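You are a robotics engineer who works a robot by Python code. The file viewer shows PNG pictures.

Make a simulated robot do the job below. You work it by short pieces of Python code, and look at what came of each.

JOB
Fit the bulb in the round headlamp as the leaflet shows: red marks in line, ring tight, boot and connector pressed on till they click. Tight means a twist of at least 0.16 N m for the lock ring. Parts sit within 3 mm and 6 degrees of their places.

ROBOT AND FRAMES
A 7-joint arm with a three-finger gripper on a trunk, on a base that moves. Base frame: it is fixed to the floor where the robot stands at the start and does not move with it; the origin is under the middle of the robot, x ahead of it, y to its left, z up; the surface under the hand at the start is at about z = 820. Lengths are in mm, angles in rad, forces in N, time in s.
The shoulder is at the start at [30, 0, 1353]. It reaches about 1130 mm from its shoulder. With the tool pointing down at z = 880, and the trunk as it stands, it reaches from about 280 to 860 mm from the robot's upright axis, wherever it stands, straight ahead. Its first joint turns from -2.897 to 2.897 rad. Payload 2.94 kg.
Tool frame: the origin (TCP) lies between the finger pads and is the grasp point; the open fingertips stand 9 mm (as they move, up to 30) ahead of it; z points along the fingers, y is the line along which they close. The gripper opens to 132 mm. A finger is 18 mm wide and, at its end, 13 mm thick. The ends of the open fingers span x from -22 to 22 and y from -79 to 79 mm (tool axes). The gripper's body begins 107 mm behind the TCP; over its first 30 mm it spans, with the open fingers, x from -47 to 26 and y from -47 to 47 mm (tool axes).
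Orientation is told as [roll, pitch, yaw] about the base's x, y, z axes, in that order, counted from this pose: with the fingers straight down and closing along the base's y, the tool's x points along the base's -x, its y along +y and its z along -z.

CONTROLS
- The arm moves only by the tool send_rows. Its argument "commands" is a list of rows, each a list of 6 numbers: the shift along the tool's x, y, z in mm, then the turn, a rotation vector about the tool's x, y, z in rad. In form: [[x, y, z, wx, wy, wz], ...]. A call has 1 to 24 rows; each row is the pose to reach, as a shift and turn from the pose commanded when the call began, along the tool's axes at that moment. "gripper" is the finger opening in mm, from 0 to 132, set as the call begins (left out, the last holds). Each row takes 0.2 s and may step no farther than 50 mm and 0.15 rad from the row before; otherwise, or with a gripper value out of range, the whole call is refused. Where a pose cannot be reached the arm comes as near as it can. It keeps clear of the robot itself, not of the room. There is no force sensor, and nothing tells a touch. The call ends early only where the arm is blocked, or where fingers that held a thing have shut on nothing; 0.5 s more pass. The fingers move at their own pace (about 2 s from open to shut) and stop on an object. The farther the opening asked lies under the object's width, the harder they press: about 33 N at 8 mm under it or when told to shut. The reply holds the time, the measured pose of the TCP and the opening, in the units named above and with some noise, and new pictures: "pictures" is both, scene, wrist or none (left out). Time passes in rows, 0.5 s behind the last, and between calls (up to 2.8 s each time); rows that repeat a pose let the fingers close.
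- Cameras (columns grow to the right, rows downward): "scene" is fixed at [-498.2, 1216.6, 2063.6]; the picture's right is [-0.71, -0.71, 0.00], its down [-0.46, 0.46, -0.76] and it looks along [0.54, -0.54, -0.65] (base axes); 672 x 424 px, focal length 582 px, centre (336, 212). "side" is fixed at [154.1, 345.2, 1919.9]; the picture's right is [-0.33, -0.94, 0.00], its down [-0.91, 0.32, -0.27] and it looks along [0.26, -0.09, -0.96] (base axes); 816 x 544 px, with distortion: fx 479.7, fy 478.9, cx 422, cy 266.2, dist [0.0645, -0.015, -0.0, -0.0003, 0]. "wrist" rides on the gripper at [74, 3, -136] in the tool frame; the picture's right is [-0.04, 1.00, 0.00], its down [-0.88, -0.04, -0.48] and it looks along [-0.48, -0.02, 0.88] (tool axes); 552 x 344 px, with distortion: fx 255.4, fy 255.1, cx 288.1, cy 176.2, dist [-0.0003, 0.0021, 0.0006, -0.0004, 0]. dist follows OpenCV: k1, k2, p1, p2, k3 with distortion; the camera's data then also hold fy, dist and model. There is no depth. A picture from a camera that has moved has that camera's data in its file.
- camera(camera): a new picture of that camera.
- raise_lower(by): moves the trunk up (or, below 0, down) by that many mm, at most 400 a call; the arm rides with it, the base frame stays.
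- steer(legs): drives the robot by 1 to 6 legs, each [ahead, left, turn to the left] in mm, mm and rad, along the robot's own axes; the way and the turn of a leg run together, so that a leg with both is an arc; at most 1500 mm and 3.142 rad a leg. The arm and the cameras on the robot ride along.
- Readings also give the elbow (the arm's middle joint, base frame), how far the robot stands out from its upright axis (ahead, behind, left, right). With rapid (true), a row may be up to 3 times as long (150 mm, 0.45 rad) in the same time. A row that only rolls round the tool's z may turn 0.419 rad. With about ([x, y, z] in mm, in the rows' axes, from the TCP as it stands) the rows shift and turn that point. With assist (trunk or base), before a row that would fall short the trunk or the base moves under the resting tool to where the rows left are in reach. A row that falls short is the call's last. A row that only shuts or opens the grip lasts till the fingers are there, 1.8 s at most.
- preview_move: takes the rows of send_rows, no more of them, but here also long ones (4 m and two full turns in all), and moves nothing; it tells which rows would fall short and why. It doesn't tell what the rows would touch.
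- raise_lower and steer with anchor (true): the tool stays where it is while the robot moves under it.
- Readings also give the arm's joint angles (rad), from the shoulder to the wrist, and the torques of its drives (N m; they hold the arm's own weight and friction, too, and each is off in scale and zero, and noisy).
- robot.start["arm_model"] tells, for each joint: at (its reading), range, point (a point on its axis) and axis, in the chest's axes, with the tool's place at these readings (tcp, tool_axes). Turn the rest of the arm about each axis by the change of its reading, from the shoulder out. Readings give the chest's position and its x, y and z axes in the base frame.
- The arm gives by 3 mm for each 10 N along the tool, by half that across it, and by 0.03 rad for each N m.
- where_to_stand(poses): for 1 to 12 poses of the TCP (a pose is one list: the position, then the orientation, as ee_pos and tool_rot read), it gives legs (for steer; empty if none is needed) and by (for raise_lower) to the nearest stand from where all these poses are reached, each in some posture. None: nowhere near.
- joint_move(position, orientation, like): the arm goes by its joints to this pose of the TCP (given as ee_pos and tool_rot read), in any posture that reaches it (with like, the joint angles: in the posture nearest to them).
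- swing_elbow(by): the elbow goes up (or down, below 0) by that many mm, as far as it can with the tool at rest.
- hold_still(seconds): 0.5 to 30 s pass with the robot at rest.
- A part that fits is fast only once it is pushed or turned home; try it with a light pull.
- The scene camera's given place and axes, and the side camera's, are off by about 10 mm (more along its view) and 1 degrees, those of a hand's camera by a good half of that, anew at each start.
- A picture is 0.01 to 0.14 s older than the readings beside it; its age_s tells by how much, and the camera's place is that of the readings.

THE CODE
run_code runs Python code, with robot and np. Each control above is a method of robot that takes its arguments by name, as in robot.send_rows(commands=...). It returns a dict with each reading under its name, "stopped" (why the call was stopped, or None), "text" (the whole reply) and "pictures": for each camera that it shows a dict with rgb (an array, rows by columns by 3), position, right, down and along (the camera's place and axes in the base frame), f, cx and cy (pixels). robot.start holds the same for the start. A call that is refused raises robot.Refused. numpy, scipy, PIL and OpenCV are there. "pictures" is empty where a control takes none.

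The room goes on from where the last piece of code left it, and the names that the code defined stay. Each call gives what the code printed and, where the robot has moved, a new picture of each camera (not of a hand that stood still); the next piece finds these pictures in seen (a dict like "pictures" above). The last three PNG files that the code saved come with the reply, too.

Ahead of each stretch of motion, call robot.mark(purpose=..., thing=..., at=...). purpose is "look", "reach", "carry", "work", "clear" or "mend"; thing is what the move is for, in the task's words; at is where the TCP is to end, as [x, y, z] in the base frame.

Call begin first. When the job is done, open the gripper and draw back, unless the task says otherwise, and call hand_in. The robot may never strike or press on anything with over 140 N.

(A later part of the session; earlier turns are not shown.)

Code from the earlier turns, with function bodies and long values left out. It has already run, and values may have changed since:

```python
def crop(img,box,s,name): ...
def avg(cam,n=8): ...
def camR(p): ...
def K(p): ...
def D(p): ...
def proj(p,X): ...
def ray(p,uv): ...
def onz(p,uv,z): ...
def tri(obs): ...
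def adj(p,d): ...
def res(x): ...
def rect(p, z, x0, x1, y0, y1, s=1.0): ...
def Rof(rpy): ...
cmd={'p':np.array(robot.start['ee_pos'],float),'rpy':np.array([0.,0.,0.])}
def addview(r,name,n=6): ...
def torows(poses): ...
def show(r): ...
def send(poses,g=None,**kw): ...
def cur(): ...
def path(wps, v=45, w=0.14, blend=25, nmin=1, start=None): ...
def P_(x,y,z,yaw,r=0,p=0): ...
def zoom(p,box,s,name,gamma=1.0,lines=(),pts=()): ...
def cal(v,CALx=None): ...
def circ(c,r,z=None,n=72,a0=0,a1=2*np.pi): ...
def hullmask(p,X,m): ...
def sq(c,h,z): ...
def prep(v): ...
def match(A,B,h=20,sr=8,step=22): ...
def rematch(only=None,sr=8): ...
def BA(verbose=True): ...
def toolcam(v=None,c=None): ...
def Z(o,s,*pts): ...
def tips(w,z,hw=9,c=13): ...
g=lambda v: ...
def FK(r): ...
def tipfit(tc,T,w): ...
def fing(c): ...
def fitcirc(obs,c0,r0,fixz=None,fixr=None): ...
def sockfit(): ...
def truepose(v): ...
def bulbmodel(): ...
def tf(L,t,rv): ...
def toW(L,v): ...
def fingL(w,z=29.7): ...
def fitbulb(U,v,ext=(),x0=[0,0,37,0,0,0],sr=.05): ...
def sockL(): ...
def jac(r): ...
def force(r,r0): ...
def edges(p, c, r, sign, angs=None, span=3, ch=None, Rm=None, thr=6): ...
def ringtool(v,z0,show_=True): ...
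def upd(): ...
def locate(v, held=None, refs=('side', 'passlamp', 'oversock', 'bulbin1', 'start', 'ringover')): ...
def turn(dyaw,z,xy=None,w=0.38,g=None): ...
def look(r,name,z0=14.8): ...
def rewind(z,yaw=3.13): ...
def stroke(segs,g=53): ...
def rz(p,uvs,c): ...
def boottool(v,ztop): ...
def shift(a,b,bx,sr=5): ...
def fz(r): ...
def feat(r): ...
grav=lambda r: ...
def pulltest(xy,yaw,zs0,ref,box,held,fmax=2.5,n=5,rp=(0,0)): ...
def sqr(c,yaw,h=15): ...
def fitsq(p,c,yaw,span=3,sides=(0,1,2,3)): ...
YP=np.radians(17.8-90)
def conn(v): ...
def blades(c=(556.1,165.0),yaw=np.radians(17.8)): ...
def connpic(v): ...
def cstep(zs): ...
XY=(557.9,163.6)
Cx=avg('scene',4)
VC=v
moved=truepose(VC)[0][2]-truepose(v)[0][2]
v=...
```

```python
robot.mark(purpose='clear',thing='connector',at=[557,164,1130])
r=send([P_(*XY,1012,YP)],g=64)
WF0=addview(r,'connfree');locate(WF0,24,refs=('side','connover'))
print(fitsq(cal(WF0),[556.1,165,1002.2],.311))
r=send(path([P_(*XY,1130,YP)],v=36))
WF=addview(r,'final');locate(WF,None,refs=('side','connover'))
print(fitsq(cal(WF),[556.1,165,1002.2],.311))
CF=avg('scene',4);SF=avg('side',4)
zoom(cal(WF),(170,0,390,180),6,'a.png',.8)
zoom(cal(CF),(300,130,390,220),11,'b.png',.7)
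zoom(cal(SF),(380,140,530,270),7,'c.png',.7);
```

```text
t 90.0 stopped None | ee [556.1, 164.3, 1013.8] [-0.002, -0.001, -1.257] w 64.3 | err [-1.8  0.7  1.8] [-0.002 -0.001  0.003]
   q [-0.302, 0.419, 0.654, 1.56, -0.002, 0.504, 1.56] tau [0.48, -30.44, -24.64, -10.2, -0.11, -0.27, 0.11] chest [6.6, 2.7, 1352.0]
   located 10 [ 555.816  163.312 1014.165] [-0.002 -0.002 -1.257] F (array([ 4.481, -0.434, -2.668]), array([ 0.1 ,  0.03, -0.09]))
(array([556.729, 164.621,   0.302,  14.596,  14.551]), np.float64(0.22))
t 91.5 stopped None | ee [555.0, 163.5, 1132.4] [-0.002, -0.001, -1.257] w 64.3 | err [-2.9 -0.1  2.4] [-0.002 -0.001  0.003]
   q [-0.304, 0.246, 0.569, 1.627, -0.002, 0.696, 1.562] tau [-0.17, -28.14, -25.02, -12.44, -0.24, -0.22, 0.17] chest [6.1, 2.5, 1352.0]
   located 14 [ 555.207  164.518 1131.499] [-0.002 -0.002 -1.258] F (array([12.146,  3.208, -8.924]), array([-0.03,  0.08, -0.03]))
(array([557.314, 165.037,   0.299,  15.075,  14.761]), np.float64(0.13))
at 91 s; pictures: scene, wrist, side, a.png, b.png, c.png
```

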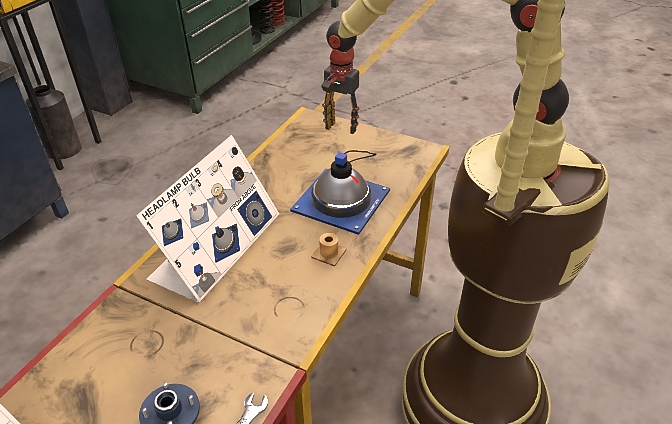

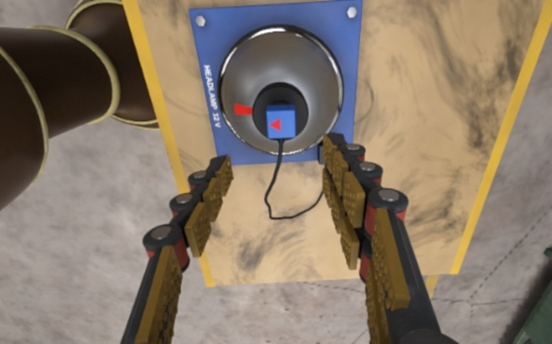

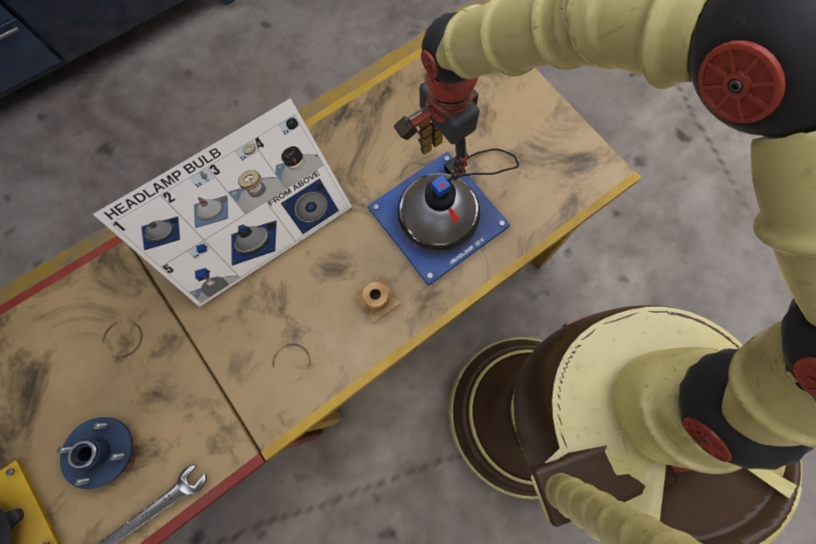

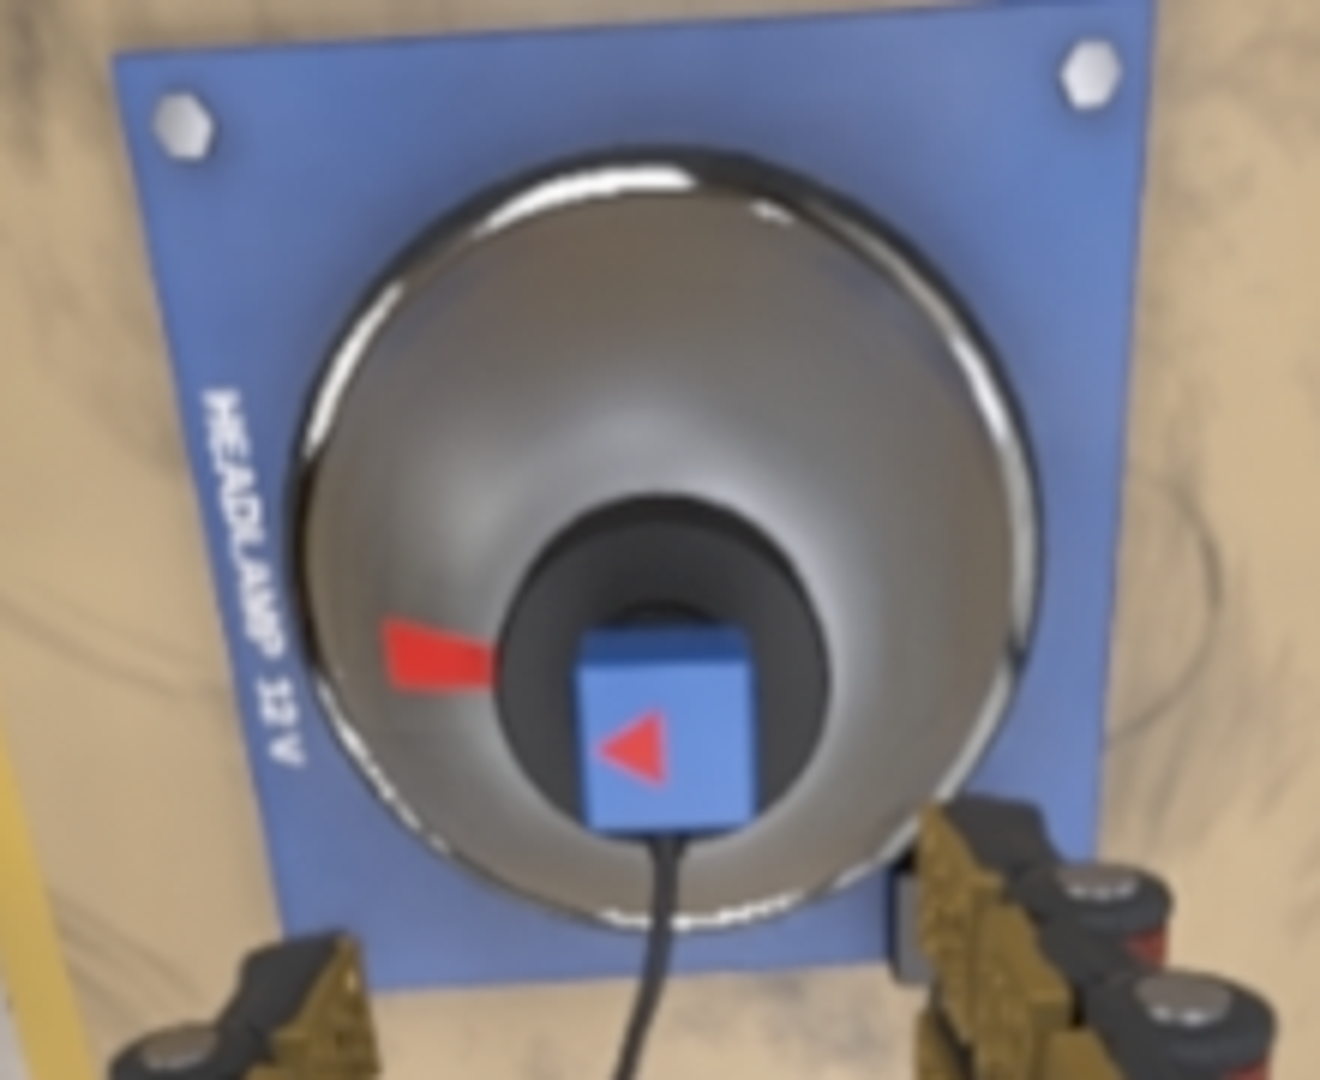

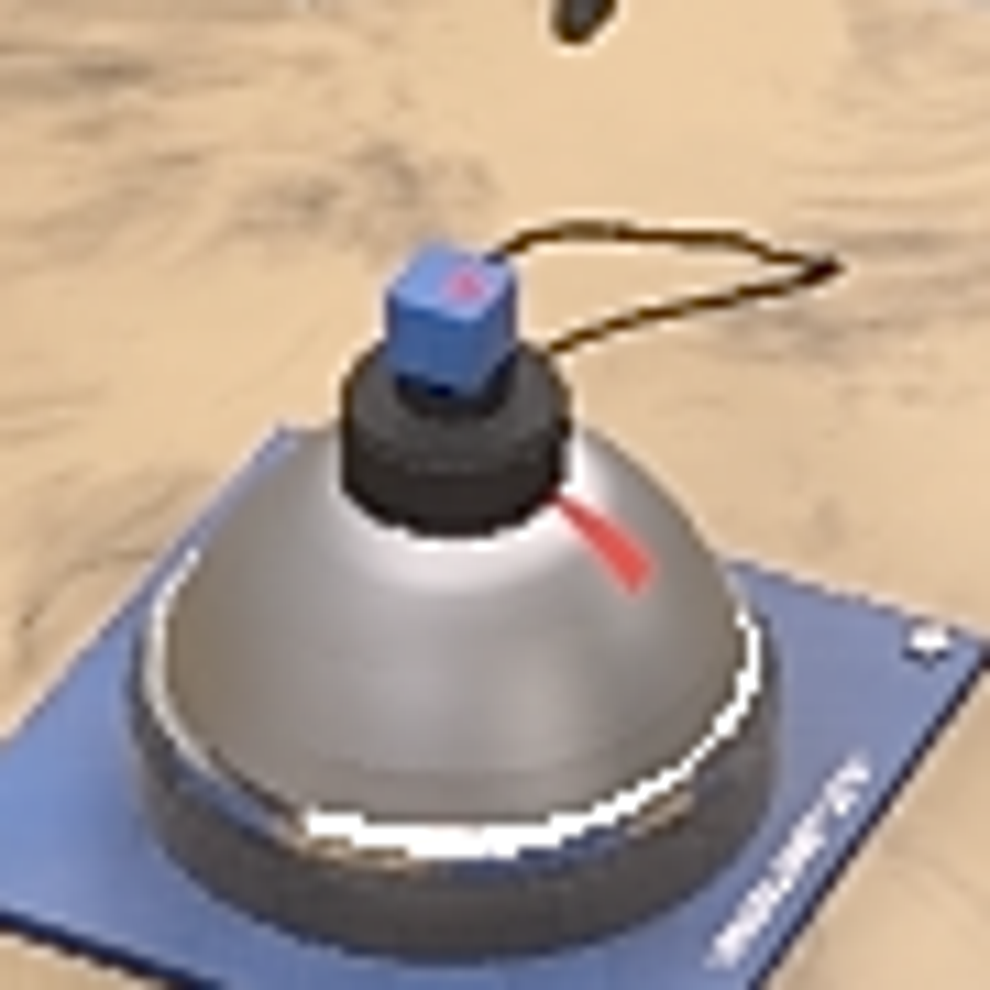

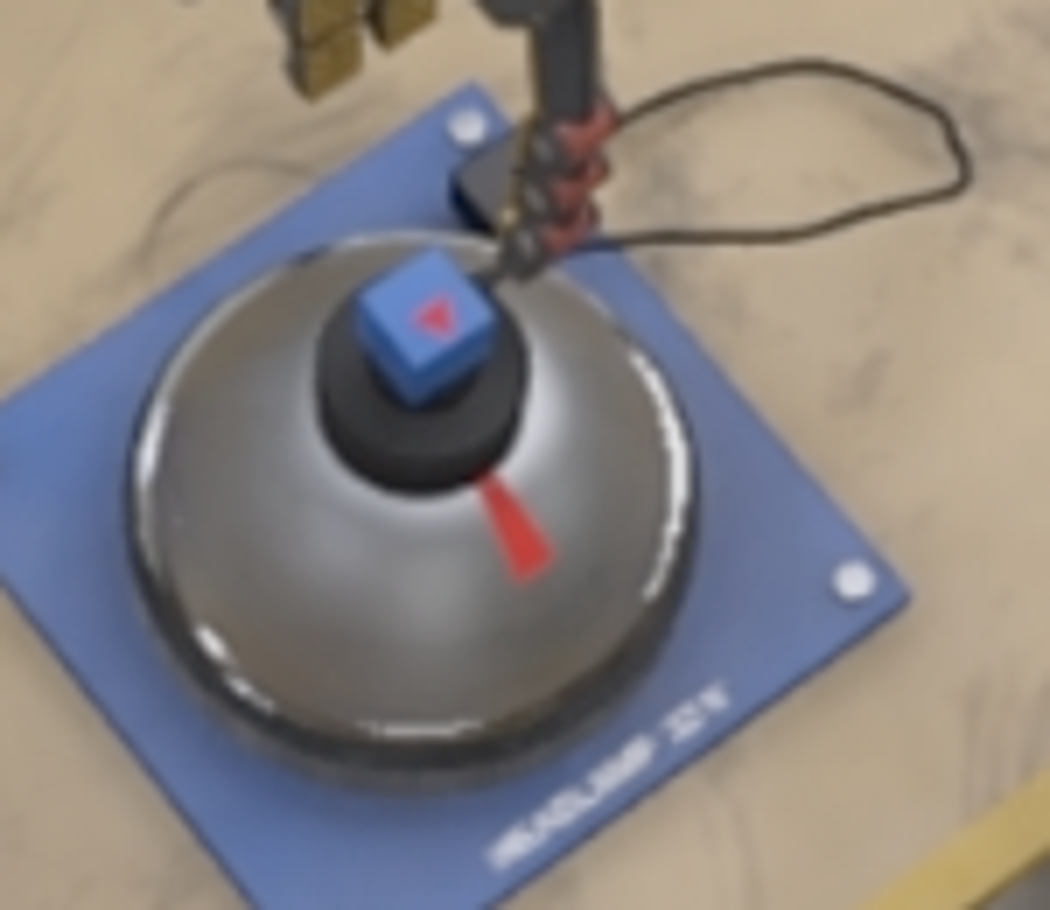

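Request:
hand_in()

```text
Handed in.
```

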